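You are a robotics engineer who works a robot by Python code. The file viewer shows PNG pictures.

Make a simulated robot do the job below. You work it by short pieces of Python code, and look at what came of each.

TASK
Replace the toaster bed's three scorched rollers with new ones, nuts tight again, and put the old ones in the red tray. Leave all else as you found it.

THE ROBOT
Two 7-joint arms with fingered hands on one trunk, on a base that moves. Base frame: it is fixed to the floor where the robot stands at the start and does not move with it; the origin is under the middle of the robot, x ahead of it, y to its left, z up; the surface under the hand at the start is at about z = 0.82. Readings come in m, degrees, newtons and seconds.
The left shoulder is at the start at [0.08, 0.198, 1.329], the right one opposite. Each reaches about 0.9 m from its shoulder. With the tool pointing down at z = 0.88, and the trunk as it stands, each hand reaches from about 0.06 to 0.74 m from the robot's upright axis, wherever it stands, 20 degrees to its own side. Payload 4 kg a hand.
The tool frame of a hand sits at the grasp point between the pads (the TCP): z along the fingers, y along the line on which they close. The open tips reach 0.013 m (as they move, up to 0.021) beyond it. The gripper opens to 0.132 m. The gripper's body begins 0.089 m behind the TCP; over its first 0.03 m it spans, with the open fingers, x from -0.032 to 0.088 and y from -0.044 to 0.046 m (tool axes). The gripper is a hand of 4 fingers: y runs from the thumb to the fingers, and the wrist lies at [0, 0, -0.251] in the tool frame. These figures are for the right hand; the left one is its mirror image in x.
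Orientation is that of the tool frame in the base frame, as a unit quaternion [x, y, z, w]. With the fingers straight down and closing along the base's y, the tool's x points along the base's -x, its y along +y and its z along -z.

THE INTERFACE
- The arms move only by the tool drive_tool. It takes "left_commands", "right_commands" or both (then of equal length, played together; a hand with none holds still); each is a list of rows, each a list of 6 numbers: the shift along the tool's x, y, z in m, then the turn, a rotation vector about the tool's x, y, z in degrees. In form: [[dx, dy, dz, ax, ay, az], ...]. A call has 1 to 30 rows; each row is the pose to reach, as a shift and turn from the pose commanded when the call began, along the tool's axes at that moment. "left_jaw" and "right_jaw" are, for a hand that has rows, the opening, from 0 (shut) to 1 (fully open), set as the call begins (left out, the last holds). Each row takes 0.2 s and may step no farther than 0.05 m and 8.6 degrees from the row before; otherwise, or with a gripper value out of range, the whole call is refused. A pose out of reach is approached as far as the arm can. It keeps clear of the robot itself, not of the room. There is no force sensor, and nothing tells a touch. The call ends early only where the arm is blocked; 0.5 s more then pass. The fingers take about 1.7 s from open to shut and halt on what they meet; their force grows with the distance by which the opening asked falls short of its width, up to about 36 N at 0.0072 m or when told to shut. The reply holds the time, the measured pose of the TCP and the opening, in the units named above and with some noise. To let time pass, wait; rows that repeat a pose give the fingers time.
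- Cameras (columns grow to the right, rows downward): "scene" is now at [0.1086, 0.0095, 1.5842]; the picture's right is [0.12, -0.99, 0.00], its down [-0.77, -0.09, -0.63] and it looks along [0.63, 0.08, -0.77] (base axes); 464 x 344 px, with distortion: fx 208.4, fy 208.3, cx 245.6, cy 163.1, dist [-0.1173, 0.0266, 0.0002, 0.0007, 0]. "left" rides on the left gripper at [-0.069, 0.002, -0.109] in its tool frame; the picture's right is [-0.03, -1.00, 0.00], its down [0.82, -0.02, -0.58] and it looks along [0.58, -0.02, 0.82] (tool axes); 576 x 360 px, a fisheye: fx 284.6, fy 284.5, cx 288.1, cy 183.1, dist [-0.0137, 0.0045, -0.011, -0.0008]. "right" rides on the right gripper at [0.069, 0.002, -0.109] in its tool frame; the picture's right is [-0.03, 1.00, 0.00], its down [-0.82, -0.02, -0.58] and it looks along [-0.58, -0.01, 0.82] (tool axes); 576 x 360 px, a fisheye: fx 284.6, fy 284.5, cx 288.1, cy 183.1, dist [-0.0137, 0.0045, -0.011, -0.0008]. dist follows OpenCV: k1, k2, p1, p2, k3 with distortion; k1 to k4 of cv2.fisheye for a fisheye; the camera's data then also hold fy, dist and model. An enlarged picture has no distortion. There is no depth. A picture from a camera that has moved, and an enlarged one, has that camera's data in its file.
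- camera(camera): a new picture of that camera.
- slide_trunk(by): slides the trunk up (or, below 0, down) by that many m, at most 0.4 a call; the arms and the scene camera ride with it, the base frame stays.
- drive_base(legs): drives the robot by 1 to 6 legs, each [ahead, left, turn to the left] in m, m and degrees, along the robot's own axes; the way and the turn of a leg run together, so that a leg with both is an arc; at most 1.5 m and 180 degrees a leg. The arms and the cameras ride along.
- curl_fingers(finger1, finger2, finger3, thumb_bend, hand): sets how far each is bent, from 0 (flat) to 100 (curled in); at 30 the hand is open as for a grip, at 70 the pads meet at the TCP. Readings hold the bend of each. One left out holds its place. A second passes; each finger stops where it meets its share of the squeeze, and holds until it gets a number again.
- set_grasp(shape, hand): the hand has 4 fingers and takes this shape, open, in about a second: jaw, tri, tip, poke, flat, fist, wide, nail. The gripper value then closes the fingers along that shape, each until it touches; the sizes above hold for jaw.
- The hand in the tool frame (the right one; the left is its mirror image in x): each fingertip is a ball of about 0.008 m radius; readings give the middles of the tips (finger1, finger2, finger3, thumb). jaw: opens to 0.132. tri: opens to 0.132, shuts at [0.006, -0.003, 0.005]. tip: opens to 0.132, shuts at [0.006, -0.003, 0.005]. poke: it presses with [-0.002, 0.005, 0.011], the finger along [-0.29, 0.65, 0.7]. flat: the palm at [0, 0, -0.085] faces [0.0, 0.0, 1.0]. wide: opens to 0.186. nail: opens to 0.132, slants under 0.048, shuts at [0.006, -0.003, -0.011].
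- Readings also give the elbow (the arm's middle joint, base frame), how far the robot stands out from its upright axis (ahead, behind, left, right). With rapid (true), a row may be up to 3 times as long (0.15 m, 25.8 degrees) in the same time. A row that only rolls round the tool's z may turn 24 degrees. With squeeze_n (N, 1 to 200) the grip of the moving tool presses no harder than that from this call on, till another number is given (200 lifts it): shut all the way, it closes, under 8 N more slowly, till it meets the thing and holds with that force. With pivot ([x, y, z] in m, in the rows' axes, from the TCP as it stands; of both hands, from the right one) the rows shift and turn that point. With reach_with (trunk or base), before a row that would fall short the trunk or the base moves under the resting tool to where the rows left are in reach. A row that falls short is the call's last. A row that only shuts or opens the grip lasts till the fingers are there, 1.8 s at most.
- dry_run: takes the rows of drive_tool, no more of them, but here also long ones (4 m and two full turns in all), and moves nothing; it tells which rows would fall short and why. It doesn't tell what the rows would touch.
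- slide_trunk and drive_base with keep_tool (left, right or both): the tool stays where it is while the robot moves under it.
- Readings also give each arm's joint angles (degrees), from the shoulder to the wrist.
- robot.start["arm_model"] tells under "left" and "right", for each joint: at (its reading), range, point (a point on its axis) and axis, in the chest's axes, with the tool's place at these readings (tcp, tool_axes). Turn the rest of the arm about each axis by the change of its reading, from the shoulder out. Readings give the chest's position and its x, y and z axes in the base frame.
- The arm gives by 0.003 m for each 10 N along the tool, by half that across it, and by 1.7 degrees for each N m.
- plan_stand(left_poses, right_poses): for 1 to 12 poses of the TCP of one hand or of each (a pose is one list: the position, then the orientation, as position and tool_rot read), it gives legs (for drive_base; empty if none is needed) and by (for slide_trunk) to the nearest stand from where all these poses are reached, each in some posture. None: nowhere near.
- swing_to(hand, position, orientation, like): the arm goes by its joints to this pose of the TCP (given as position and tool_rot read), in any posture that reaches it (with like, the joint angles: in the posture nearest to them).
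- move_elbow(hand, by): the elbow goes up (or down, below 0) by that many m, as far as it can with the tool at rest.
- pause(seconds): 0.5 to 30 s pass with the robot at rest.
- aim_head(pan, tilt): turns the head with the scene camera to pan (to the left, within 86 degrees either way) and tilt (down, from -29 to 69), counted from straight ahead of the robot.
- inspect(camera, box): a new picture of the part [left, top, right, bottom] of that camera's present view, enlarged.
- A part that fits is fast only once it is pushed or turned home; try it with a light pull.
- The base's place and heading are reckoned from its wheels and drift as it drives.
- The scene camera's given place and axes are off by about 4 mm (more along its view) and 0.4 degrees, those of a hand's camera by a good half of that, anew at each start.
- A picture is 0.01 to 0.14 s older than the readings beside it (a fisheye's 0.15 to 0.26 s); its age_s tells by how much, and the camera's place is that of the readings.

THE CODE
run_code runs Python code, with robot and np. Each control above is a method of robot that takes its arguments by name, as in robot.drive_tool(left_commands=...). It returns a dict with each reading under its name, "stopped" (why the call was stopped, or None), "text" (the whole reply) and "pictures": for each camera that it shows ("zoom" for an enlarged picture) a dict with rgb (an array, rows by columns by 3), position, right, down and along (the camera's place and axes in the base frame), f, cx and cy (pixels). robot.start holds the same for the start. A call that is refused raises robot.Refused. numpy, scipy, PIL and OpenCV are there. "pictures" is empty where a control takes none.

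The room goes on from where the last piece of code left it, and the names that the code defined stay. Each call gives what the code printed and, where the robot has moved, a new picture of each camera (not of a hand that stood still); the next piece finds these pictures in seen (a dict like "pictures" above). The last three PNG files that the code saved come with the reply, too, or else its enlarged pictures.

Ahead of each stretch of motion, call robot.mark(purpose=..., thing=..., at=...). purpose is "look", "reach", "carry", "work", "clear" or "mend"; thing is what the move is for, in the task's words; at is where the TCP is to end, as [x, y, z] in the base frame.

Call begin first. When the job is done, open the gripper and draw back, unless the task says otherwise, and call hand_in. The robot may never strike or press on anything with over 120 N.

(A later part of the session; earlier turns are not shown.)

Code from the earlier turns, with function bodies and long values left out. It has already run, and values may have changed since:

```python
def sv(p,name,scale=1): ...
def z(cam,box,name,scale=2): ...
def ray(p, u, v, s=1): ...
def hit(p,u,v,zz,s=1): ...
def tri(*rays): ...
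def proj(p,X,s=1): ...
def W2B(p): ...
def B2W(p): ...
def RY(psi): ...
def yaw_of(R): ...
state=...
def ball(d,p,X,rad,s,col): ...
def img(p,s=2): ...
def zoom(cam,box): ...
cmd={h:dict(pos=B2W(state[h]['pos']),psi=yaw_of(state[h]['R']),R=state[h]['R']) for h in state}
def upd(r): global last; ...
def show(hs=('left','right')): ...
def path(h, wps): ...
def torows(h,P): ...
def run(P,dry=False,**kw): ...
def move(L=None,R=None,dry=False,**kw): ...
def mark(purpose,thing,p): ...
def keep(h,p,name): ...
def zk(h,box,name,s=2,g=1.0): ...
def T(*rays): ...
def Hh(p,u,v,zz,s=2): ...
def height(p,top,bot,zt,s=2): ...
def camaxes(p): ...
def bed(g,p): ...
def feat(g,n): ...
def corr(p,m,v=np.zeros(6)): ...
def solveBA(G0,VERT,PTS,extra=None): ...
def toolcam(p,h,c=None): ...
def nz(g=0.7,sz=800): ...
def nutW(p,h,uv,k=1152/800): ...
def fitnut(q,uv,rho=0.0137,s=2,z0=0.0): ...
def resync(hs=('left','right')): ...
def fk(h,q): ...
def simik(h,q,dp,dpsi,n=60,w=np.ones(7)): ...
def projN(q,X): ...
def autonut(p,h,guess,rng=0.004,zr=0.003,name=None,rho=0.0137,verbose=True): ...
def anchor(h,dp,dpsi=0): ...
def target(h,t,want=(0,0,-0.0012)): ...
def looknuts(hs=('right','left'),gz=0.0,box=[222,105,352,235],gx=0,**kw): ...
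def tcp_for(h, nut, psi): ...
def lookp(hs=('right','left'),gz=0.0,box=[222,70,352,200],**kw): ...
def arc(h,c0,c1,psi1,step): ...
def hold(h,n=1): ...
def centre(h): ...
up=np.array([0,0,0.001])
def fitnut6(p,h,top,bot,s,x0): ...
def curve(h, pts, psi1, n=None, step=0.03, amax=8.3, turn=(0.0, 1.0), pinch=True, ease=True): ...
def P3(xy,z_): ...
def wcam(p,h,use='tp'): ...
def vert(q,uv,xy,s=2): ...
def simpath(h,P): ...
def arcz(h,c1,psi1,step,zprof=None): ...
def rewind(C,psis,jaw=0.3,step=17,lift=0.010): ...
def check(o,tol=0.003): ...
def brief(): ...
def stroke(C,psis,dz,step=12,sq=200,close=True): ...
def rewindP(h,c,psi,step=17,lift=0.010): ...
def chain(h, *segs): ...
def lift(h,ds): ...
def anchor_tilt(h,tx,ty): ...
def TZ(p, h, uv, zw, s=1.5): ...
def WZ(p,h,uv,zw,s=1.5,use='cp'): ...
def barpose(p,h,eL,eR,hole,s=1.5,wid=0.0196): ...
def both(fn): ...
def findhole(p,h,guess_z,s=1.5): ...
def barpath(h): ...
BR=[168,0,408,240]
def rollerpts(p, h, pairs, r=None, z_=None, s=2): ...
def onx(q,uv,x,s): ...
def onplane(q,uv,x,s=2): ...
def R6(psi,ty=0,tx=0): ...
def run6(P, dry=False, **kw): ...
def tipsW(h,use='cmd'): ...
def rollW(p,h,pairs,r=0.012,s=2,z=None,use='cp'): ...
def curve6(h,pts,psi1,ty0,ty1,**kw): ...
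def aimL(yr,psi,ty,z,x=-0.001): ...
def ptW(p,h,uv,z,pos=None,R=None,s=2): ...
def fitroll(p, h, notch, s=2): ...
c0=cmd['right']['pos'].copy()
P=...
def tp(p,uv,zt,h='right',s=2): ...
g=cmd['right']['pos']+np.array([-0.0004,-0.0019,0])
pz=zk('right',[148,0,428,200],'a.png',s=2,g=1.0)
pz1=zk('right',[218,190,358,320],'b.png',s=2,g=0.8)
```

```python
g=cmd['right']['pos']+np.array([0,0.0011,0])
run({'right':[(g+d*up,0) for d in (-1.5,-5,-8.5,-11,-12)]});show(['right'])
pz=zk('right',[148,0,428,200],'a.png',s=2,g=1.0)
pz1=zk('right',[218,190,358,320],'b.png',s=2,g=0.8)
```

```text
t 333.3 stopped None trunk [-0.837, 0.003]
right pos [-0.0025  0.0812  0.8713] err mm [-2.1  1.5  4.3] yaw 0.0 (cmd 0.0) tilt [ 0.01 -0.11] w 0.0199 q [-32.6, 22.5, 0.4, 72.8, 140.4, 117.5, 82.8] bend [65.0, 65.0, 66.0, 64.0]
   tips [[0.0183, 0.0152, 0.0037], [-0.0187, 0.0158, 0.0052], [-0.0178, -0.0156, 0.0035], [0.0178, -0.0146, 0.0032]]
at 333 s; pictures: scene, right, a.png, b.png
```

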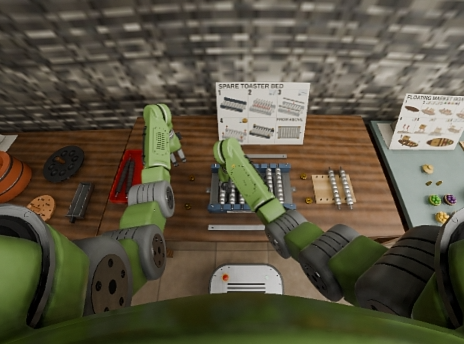

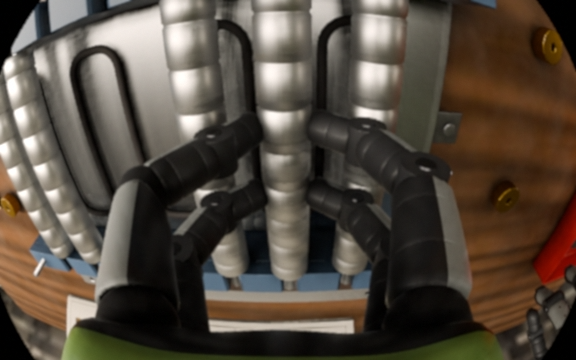

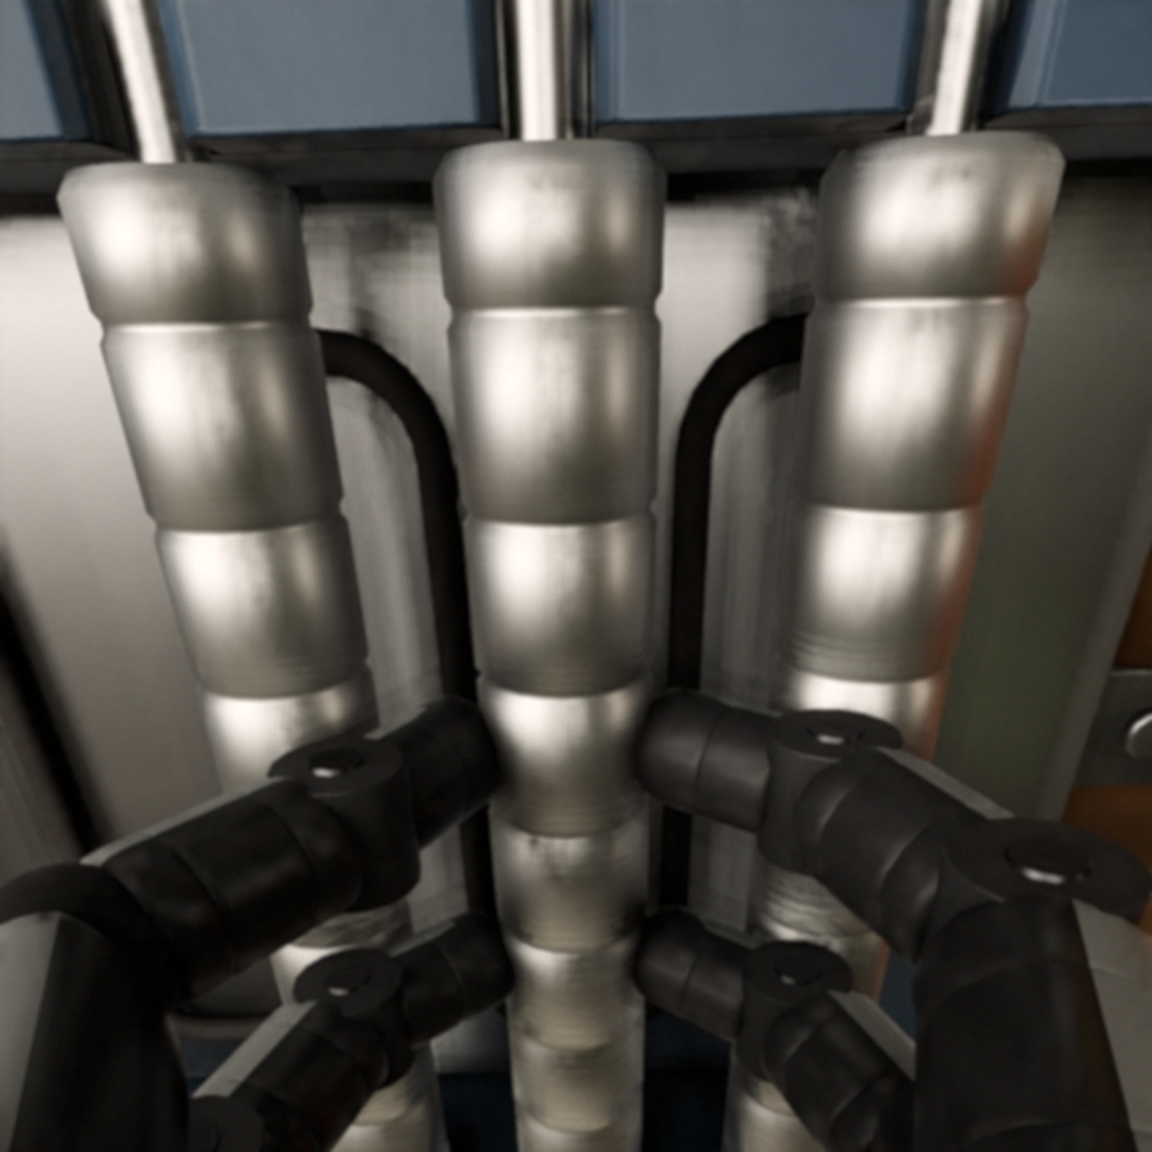

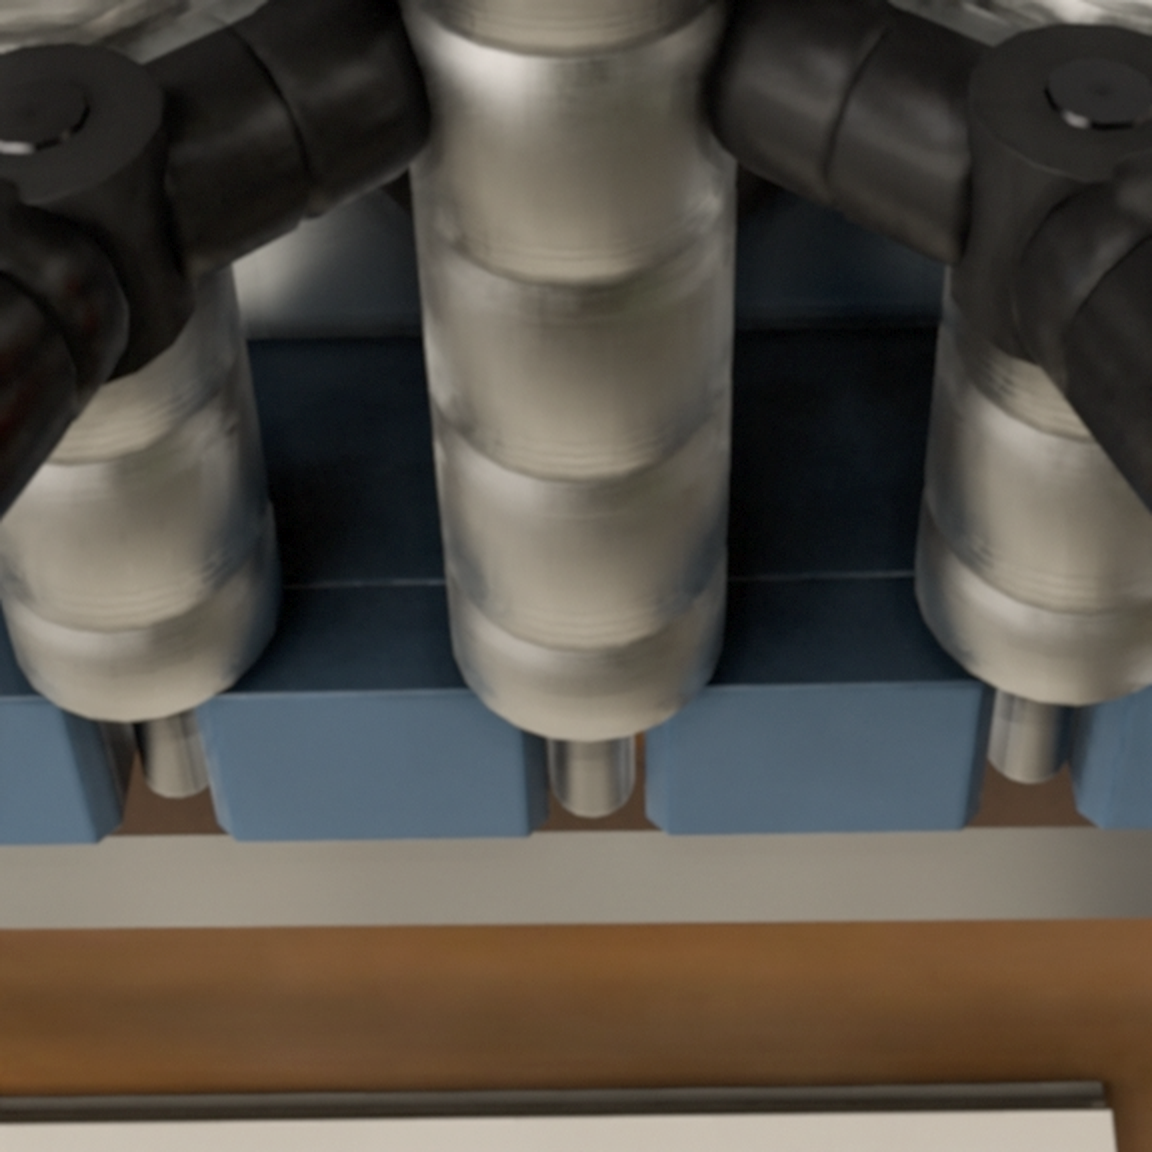

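```python
mark('clear','new roller',[0.0,0.08,0.90])
g=cmd['right']['pos'].copy()
run({'right':[(g+2*up,0)]},right_jaw=0.185);show(['right'])
run({'right':[(g+d*up,0) for d in (8,17)]})
pz=zk('right',[148,0,428,200],'a.png',s=2,g=1.0)
pz1=zk('right',[218,190,358,320],'b.png',s=2,g=0.8)
```

```text
t 334.0 stopped None trunk [-0.837, 0.003]
right pos [-0.0018  0.0807  0.8718] err mm [-1.4  1.   2.8] yaw 0.0 (cmd 0.0) tilt [ 0.01 -0.11] w 0.0226 q [-32.5, 22.3, 0.5, 73.0, 140.3, 117.8, 82.6] bend [63.0, 63.0, 65.0, 63.0]
   tips [[0.0183, 0.0189, 0.0047], [-0.0178, 0.0193, 0.0053], [-0.0176, -0.0157, 0.0044], [0.0175, -0.0178, 0.0041]]
at 335 s; pictures: scene, right, a.png, b.png
```

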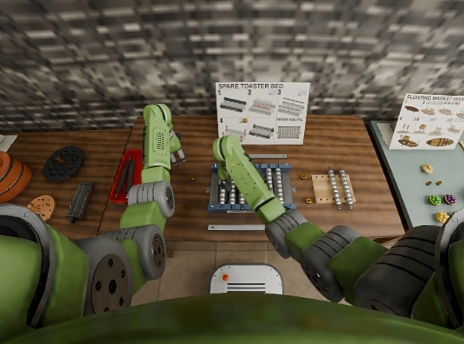

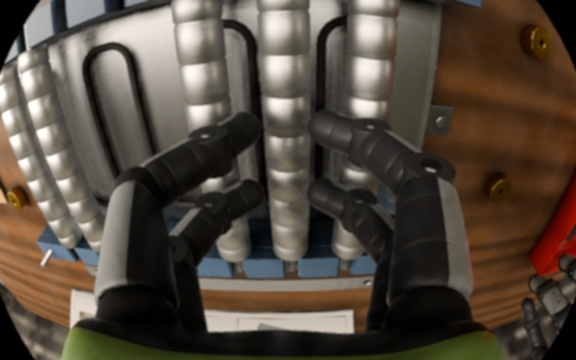

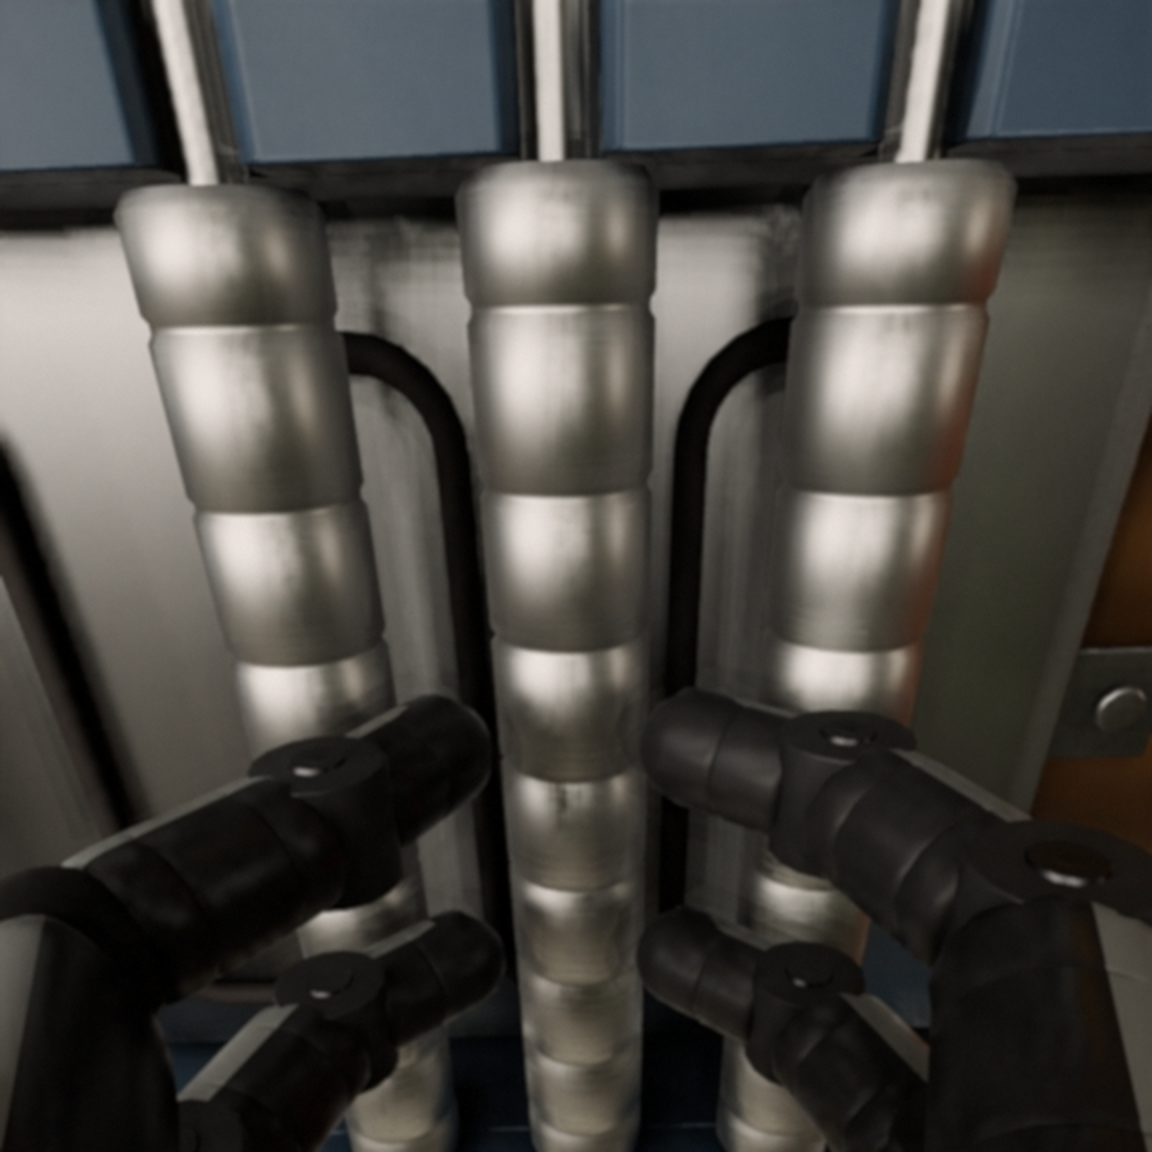

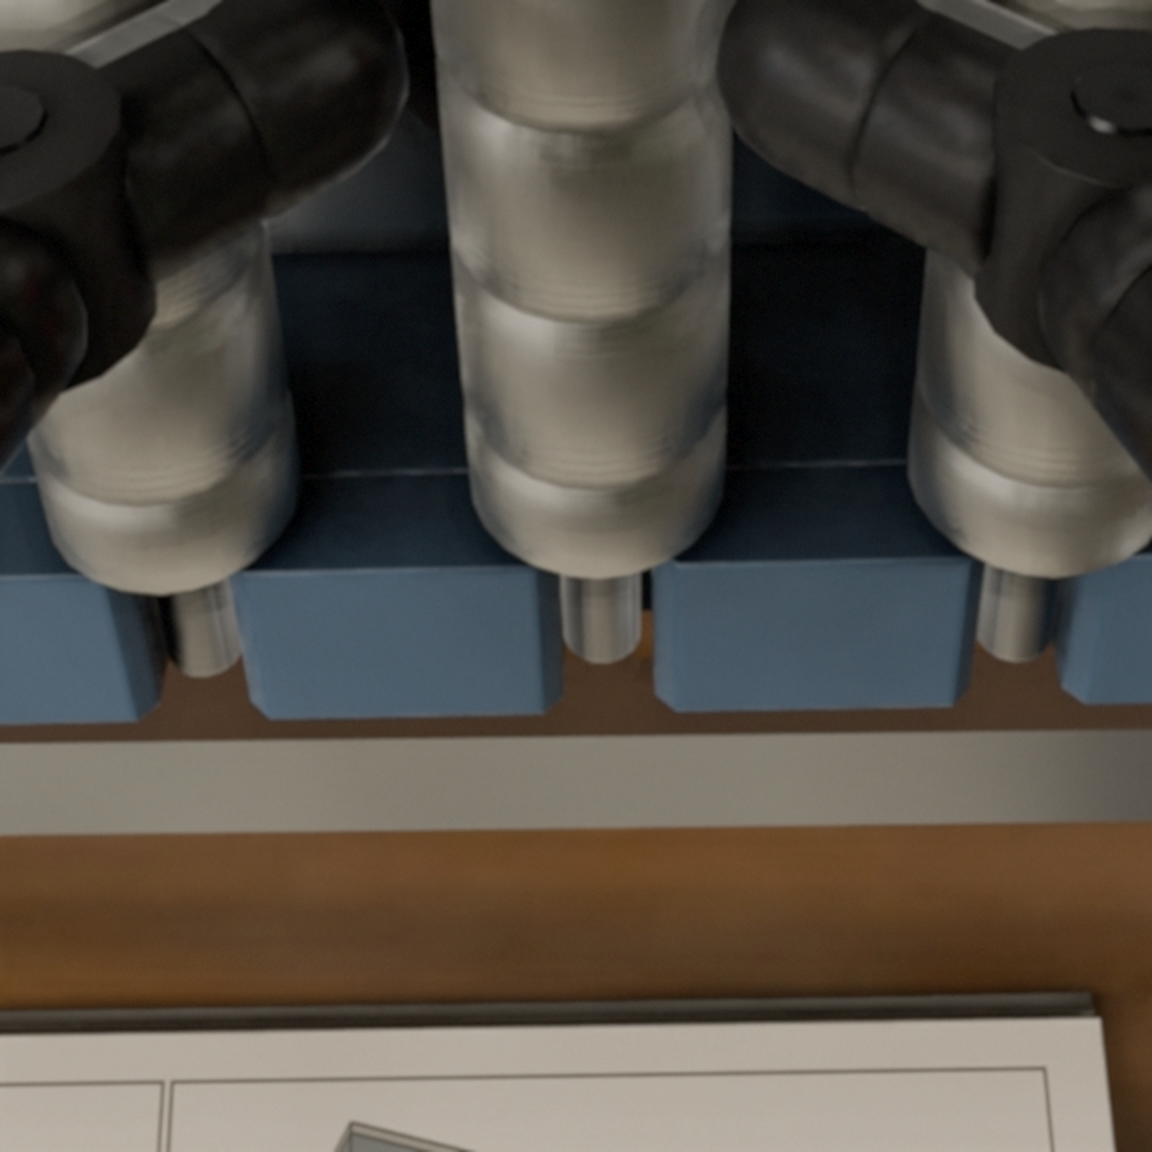

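```python
mark('reach','new roller',[0.0008,-0.3695,0.8440])
c0=cmd['right']['pos'].copy()
P=curve('right',[[c0[0],c0[1]-0.01,0.908],[0.0,-0.33,0.908],[0.0008,-0.3695,0.895],[0.0008,-0.3695,0.864]],0,pinch=False,step=0.045)
print(len(P),np.round([p[0] for p in P],3).tolist())
run({'right':P},right_jaw=0.25);show(['right'])
pz=zk('right',BR,'a.png',s=2,g=1.0)
```

```text
15 [[-0.0, 0.069, 0.892], [-0.0, 0.048, 0.898], [-0.0, 0.02, 0.902], [-0.0, -0.013, 0.905], [-0.0, -0.051, 0.907], [-0.0, -0.092, 0.908], [-0.0, -0.134, 0.908], [-0.0, -0.177, 0.908], [-0.0, -0.22, 0.908], [-0.0, -0.261, 0.907], [0.0, -0.298, 0.906], [0.0, -0.332, 0.904], [0.001, -0.358, 0.897], [0.001, -0.368, 0.878], [0.001, -0.37, 0.864]]
t 339.1 stopped None trunk [-0.837, 0.003]
right pos [-0.0014 -0.3684  0.8652] err mm [-2.2  1.1  1.2] yaw -0.1 (cmd 0.0) tilt [-0.13  0.1 ] w 0.0332 q [26.1, 14.2, 7.3, 74.8, 139.9, 118.7, 23.5] bend [60.0, 60.0, 60.0, 60.0]
   tips [[0.0183, 0.0235, 0.0051], [-0.0182, 0.0244, 0.0056], [-0.0181, -0.0251, 0.0052], [0.0184, -0.0245, 0.0046]]
at 339 s; pictures: scene, right, a.png
```

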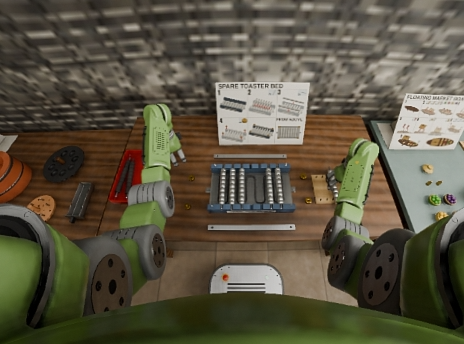

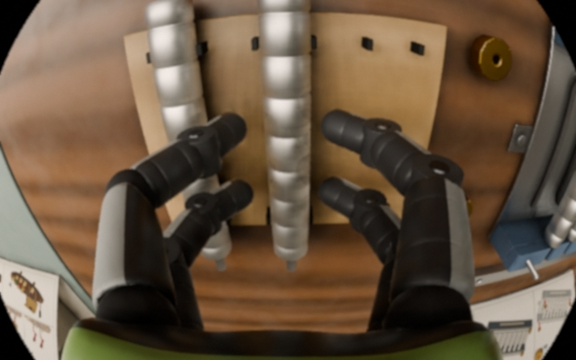

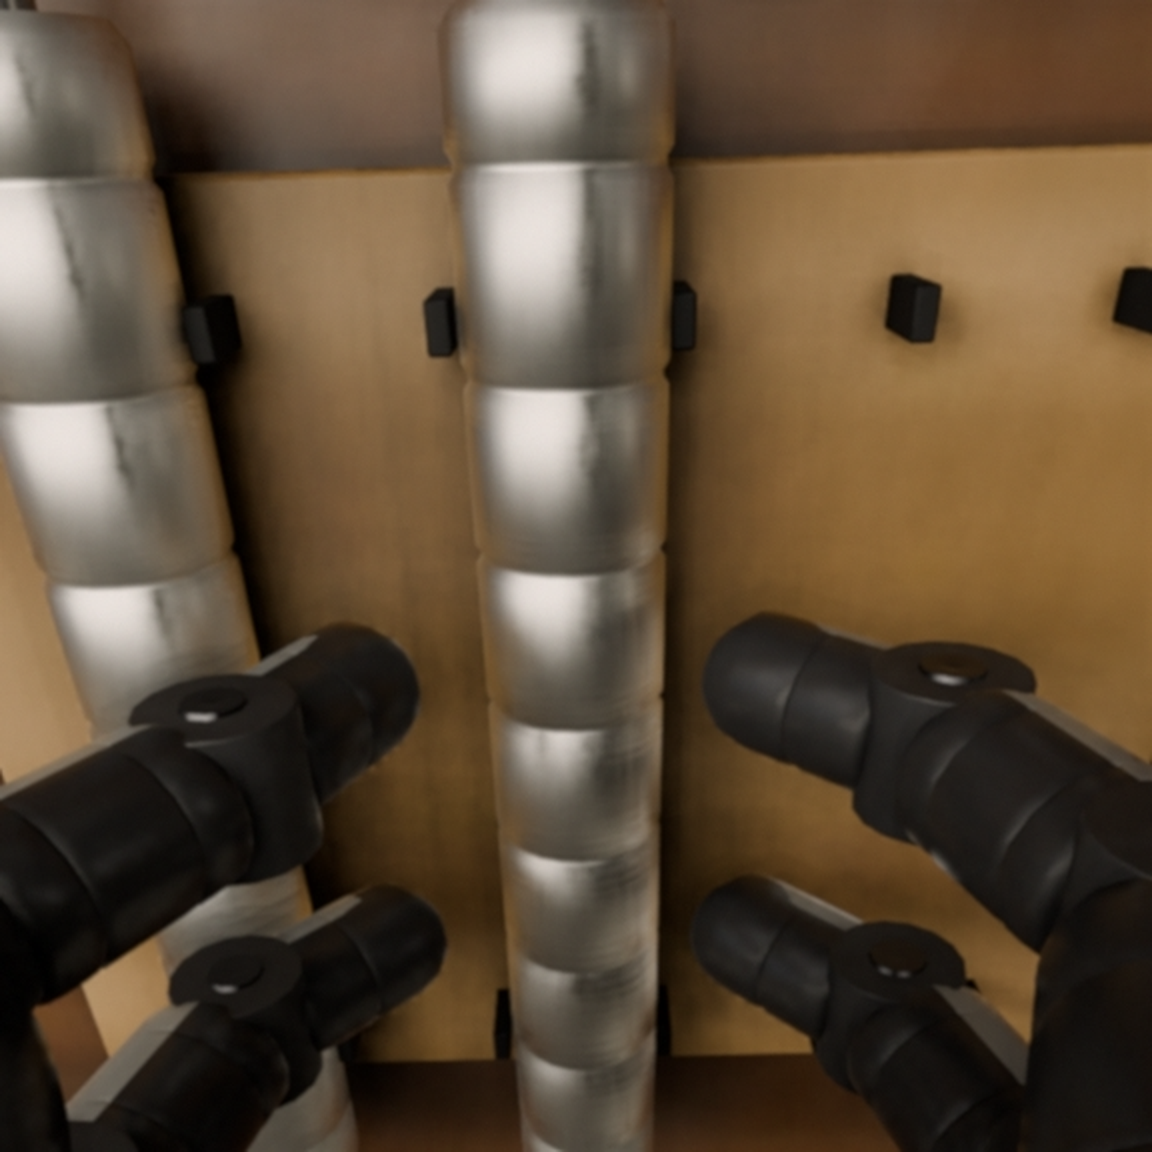

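```python
v=fitroll(pz,'right',{-70:((453,166),(668,160)),-50:((469,379),(665,373)),-30:((482,554),(662,550)),-10:((493,701),(660,696))})
g=cmd['right']['pos']+np.array([-(v[0]+0.2)/1000,(v[1]+0.2)/1000,0]);g[2]=0.8442;print(g)
run({'right':[(g+d*up,0) for d in (11,4,0)]});show(['right'])
run({'right':[(g,0)]},right_jaw=0,squeeze_n=30);show(['right'])
mark('carry','new roller',[0.0,0.0,0.871])
run({'right':lift('right',[3,8,16,27])});show(['right'])
pz=zk('right',BR,'a.png',s=2,g=1.0)
```

```text
centre tool mm [-2.1  1.2 27.4] slopes deg [0.1  0.24] r 11.3 rms 0.7
[ 0.0027 -0.3681  0.8442]
t 340.0 stopped None trunk [-0.837, 0.003]
right pos [ 0.0007 -0.3692  0.8469] err mm [-2.  -1.2  2.7] yaw 0.0 (cmd 0.0) tilt [-0.13  0.1 ] w 0.0332 q [25.9, 15.9, 5.0, 71.7, 142.9, 113.2, 26.7] bend [60.0, 60.0, 60.0, 60.0]
   tips [[0.0183, 0.0235, 0.0051], [-0.0182, 0.0244, 0.0056], [-0.0181, -0.0251, 0.0052], [0.0184, -0.0245, 0.0046]]
t 341.1 stopped None trunk [-0.837, 0.003]
right pos [ 0.0006 -0.369   0.8473] err mm [-2.1 -0.9  3.1] yaw 0.0 (cmd 0.0) tilt [-0.13  0.1 ] w 0.02 q [25.9, 15.8, 5.1, 71.8, 142.9, 113.3, 26.6] bend [65.0, 65.0, 65.0, 64.0]
   tips [[0.018, 0.0159, 0.005], [-0.0172, 0.0162, 0.0055], [-0.018, -0.0173, 0.0042], [0.0194, -0.0166, 0.0046]]
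t 342.3 stopped None trunk [-0.837, 0.003]
right pos [ 0.0014 -0.367   0.8726] err mm [-1.3  1.1  1.4] yaw 0.0 (cmd 0.0) tilt [0. 0.] w 0.0195 q [25.7, 14.1, 8.2, 75.1, 139.1, 120.1, 23.1] bend [65.0, 66.0, 65.0, 64.0]
   tips [[0.018, 0.0159, 0.005], [-0.0172, 0.0162, 0.0055], [-0.0179, -0.0161, 0.0038], [0.0191, -0.0164, 0.0043]]
at 342 s; pictures: scene, right, a.png
```

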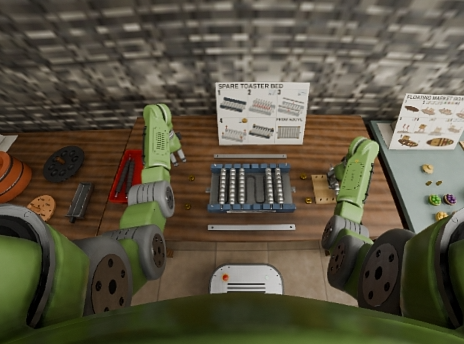

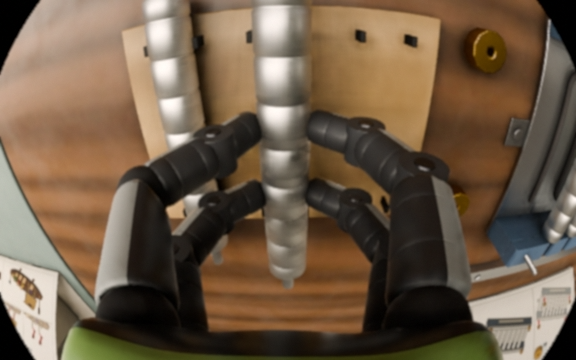

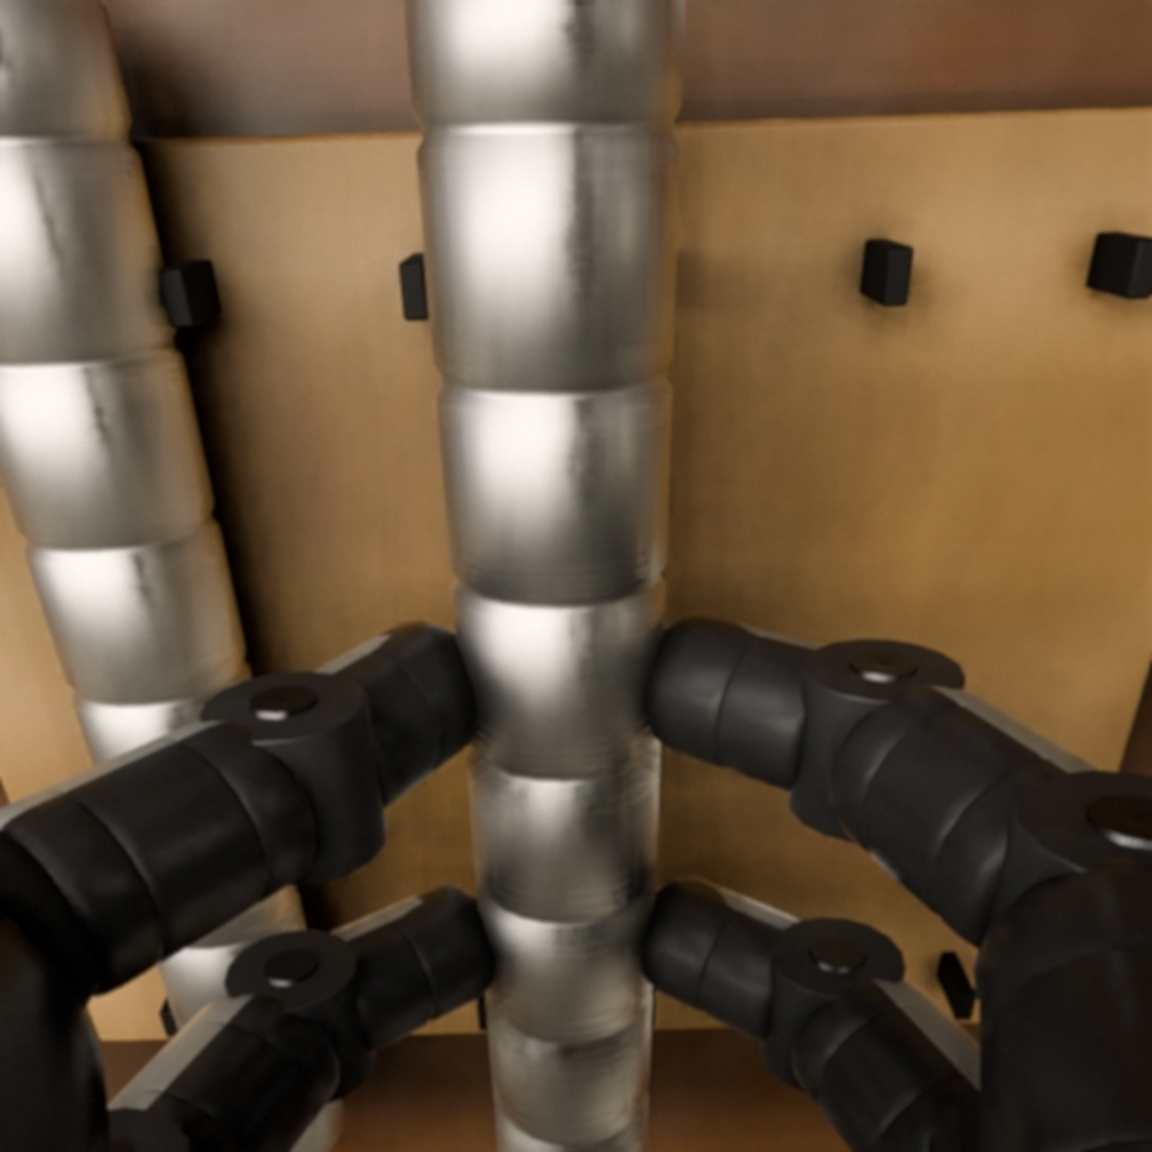

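```python
c0=cmd['right']['pos'].copy()
P=curve('right',[[c0[0],c0[1]+0.005,0.91],[0.002,-0.26,0.925],[0.0018,-0.03,0.922],[0.0018,-0.0005,0.915],[0.0018,-0.0005,0.891]],0,pinch=False,step=0.04)
print(len(P))
run({'right':P});show(['right'])
pz=zk('right',[148,0,428,200],'a.png',s=2,g=1.0)
pz1=zk('right',[218,190,358,320],'b.png',s=2,g=0.8)
```

```text
14
t 345.9 stopped None trunk [-0.835, 0.005]
right pos [0.0012 0.0002 0.8938] err mm [-0.6  0.7  2.8] yaw 0.0 (cmd 0.0) tilt [-0.11 -0.01] w 0.0194 q [-23.4, 12.7, 7.9, 81.5, 134.5, 127.6, 67.7] bend [65.0, 66.0, 65.0, 64.0]
   tips [[0.018, 0.0159, 0.005], [-0.0172, 0.0162, 0.0055], [-0.0179, -0.0161, 0.0038], [0.0191, -0.0164, 0.0043]]
at 346 s; pictures: scene, right, a.png, b.png
```

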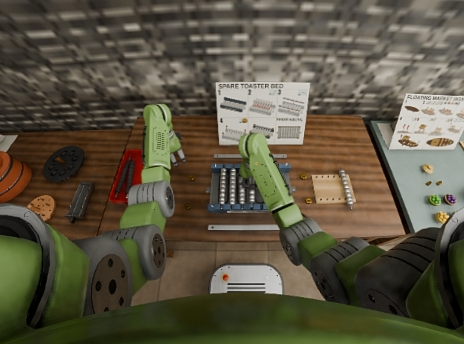

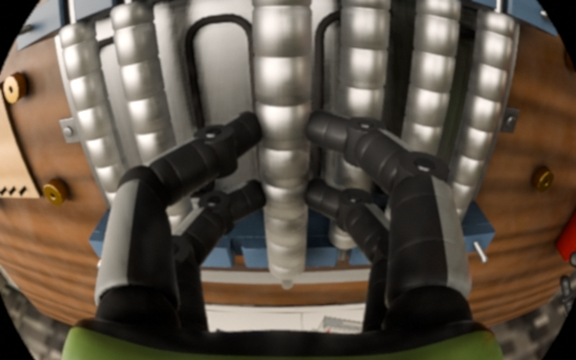

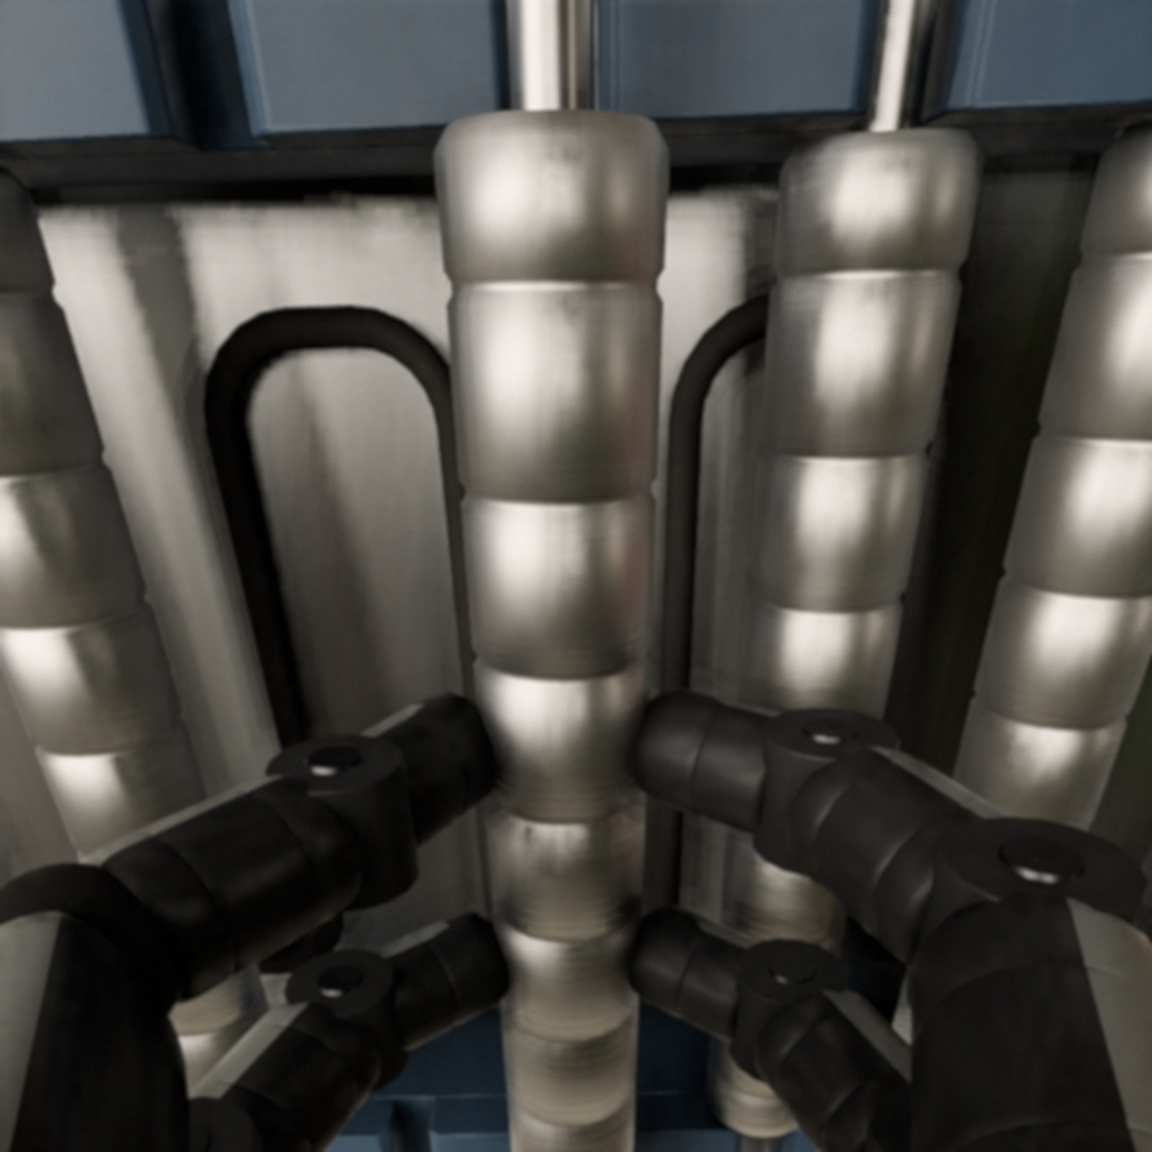

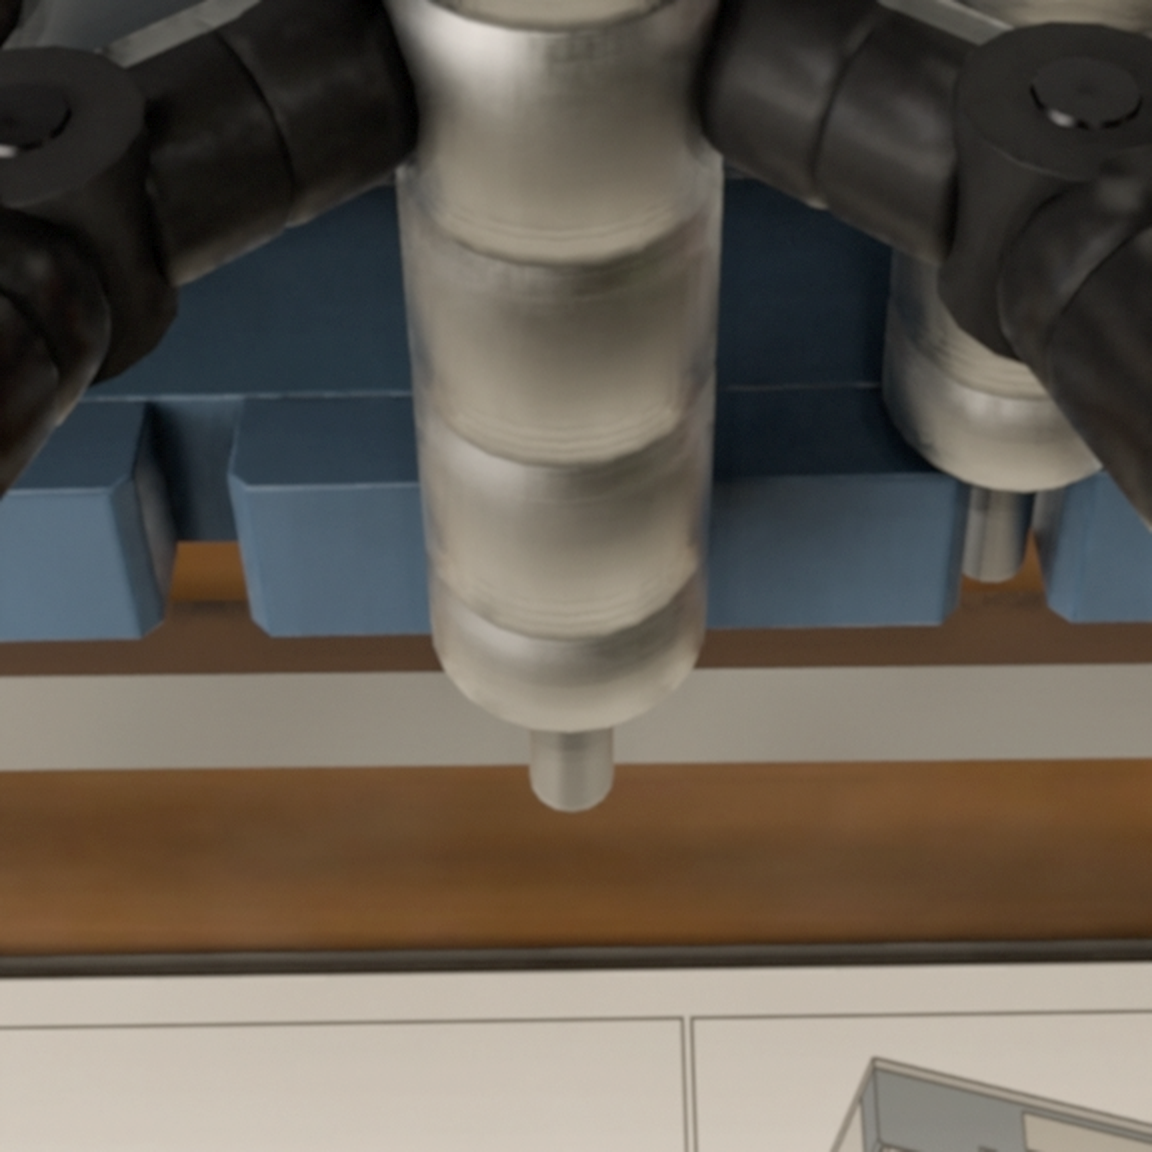

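```python
def slotfix(nearslot,nearedge,nearpin,nearend,farslot,farpin,zw=26,zr_=8):
    ns=np.mean([tp(pz,uv,zw) for uv in nearslot],0);ne=np.mean([tp(pz,uv,zw) for uv in nearedge],0);npn=tp(pz,nearpin,zr_);nd=tp(pz,nearend,zr_-10.5)
    fs=np.mean([tp(pz1,uv,zw) for uv in farslot],0);fp=tp(pz1,farpin,zr_)
    dn,df=ns[1]-npn[1],fs[1]-fp[1];gap=ne[0]-nd[0]
    print('near dy %.1f far dy %.1f near gap %.1f'%(dn,df,gap),ns,fs,fp)
    return np.array([(2.0-gap)/1000,(dn+df)/2000,0]),np.degrees((df-dn)/190)
d,da=slotfix([(494,90),(620,90)],[(420,127),(680,118)],(548,50),(552,112),[(140,638),(272,635),(941,625),(1068,621)],(571,782));print(d,da)
```

```text
near dy 0.6 far dy 3.2 near gap 2.8 [88.35  1.1  26.  ] [-103.675    1.25    26.   ] [-102.3   -2.     8. ]
[-0.0008  0.0019  0.    ] 0.7991253458403589
at 346 s; pictures: none, as the robot has not moved
```

```python
g=cmd['right']['pos']+np.array([-0.0006,0.0019,0])
run({'right':[(g+d_*up,0.8) for d_ in (-2,-7,-11,-13)]});show(['right'])
pz=zk('right',[148,0,428,200],'a.png',s=2,g=1.0)
pz1=zk('right',[218,190,358,320],'b.png',s=2,g=0.8)
```

```text
t 347.1 stopped None trunk [-0.835, 0.005]
right pos [0.0006 0.0015 0.8805] err mm [-0.6  0.1  2.5] yaw 0.8 (cmd 0.8) tilt [-0.23 -0.03] w 0.0194 q [-23.7, 13.3, 6.5, 80.0, 136.6, 124.1, 69.3] bend [65.0, 66.0, 65.0, 64.0]
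   tips [[0.018, 0.0159, 0.005], [-0.0172, 0.0162, 0.0055], [-0.0179, -0.0161, 0.0038], [0.0191, -0.0164, 0.0043]]
at 347 s; pictures: scene, right, a.png, b.png
```

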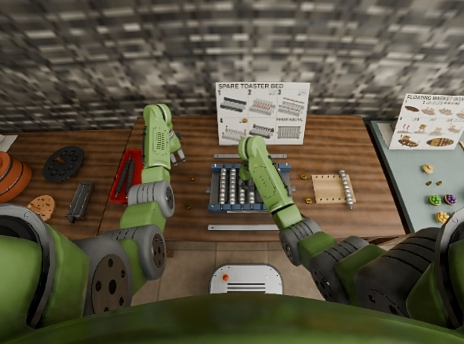

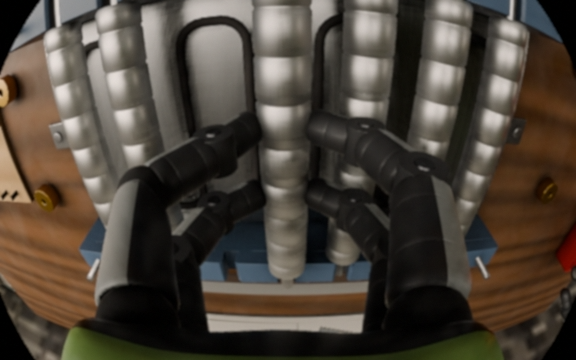

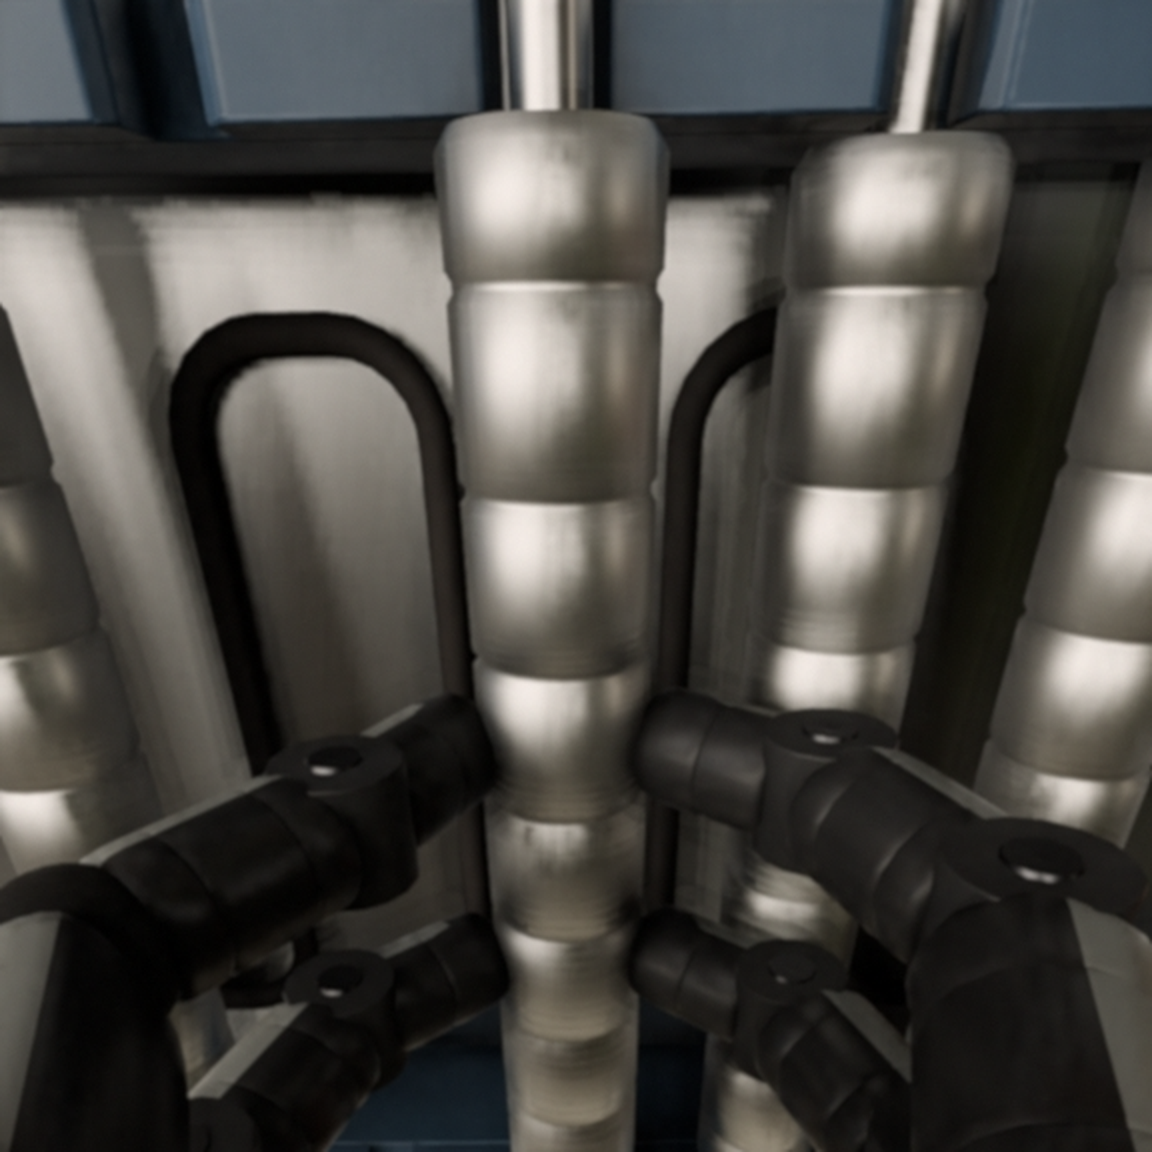

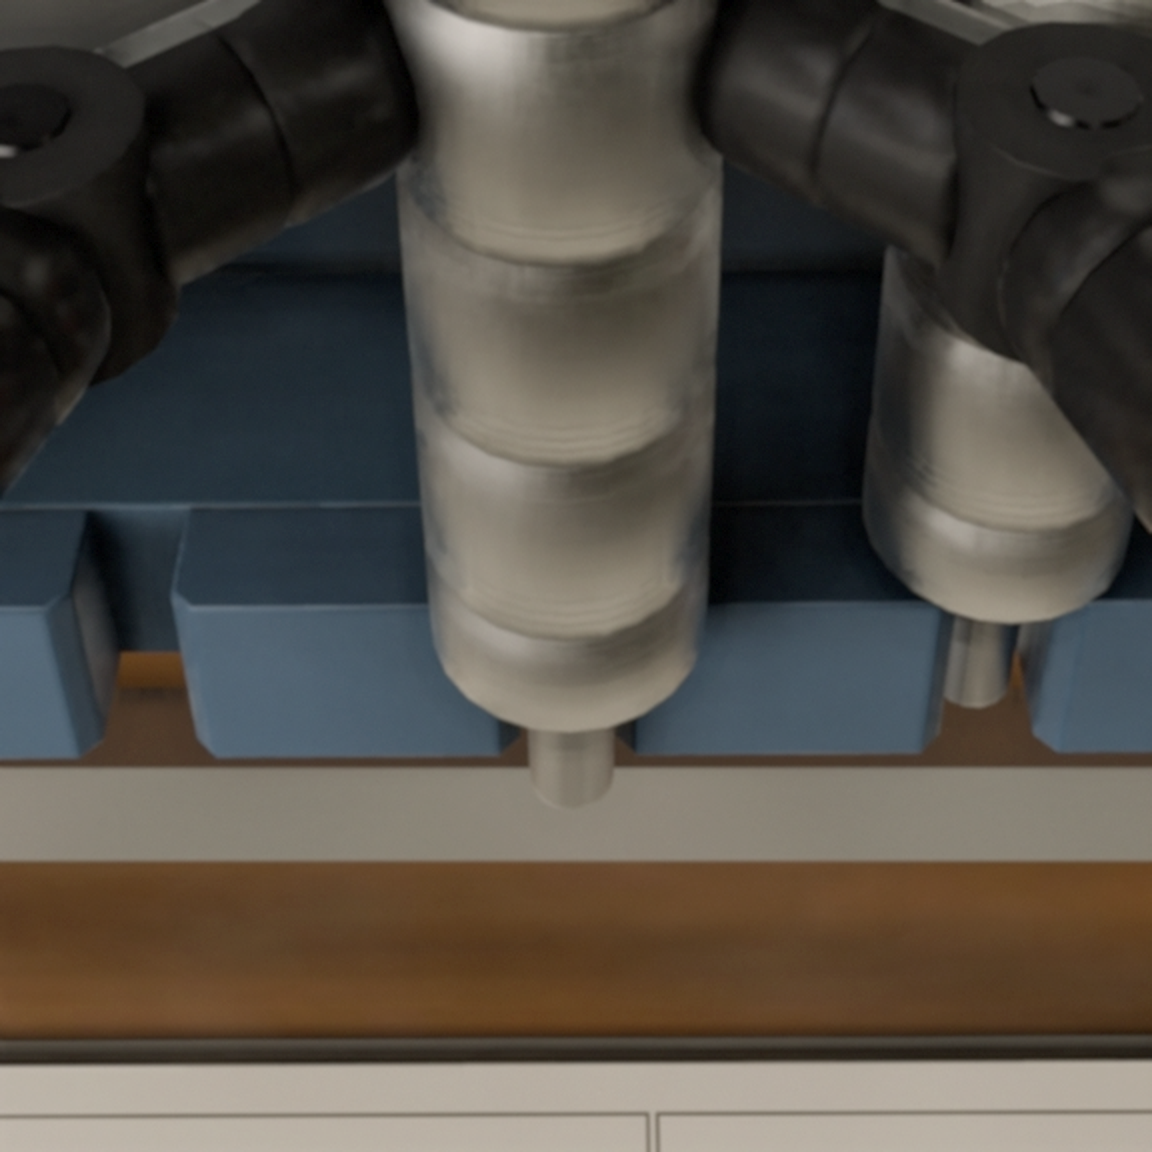

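```python
g=cmd['right']['pos']+np.array([0.0003,0,0])
run({'right':[(g+d_*up,0.8) for d_ in (-3,-6.5,-9,-10.5)]});show(['right'])
pz1=zk('right',[218,190,358,320],'a.png',s=2,g=0.8)
if state['right']['pos'][2]>0.8735: raise RuntimeError('high')
mark('clear','new roller',[0.001,0.001,0.886])
g=cmd['right']['pos'].copy()
run({'right':[(g+1.5*up,0.8)]},right_jaw=0.185)
run({'right':[(g+d_*up,0.8) for d_ in (8,17)]});show(['right'])
pz=zk('right',[148,0,428,200],'b.png',s=2,g=1.0)
pz1=zk('right',[218,190,358,320],'c.png',s=2,g=0.8)
```

```text
t 348.3 stopped None trunk [-0.835, 0.005]
right pos [0.0007 0.0022 0.8714] err mm [-0.8  0.8  3.9] yaw 0.6 (cmd 0.8) tilt [-0.03  0.23] w 0.0194 q [-23.6, 13.9, 5.4, 78.8, 138.5, 121.3, 71.0] bend [66.0, 66.0, 65.0, 64.0]
   tips [[0.018, 0.0159, 0.005], [-0.0179, 0.0157, 0.0049], [-0.0174, -0.0165, 0.0037], [0.0191, -0.0164, 0.0043]]
t 349.9 stopped None trunk [-0.835, 0.005]
right pos [0.0004 0.0024 0.8863] err mm [-1.1  1.   1.8] yaw 0.8 (cmd 0.8) tilt [-0.11 -0.01] w 0.024 q [-23.8, 13.0, 7.2, 80.4, 135.9, 125.4, 68.6] bend [63.0, 63.0, 63.0, 63.0]
   tips [[0.0181, 0.02, 0.0047], [-0.0176, 0.0191, 0.0054], [-0.0182, -0.0194, 0.005], [0.0199, -0.0185, 0.0049]]
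at 350 s; pictures: scene, right, a.png, b.png, c.png
```

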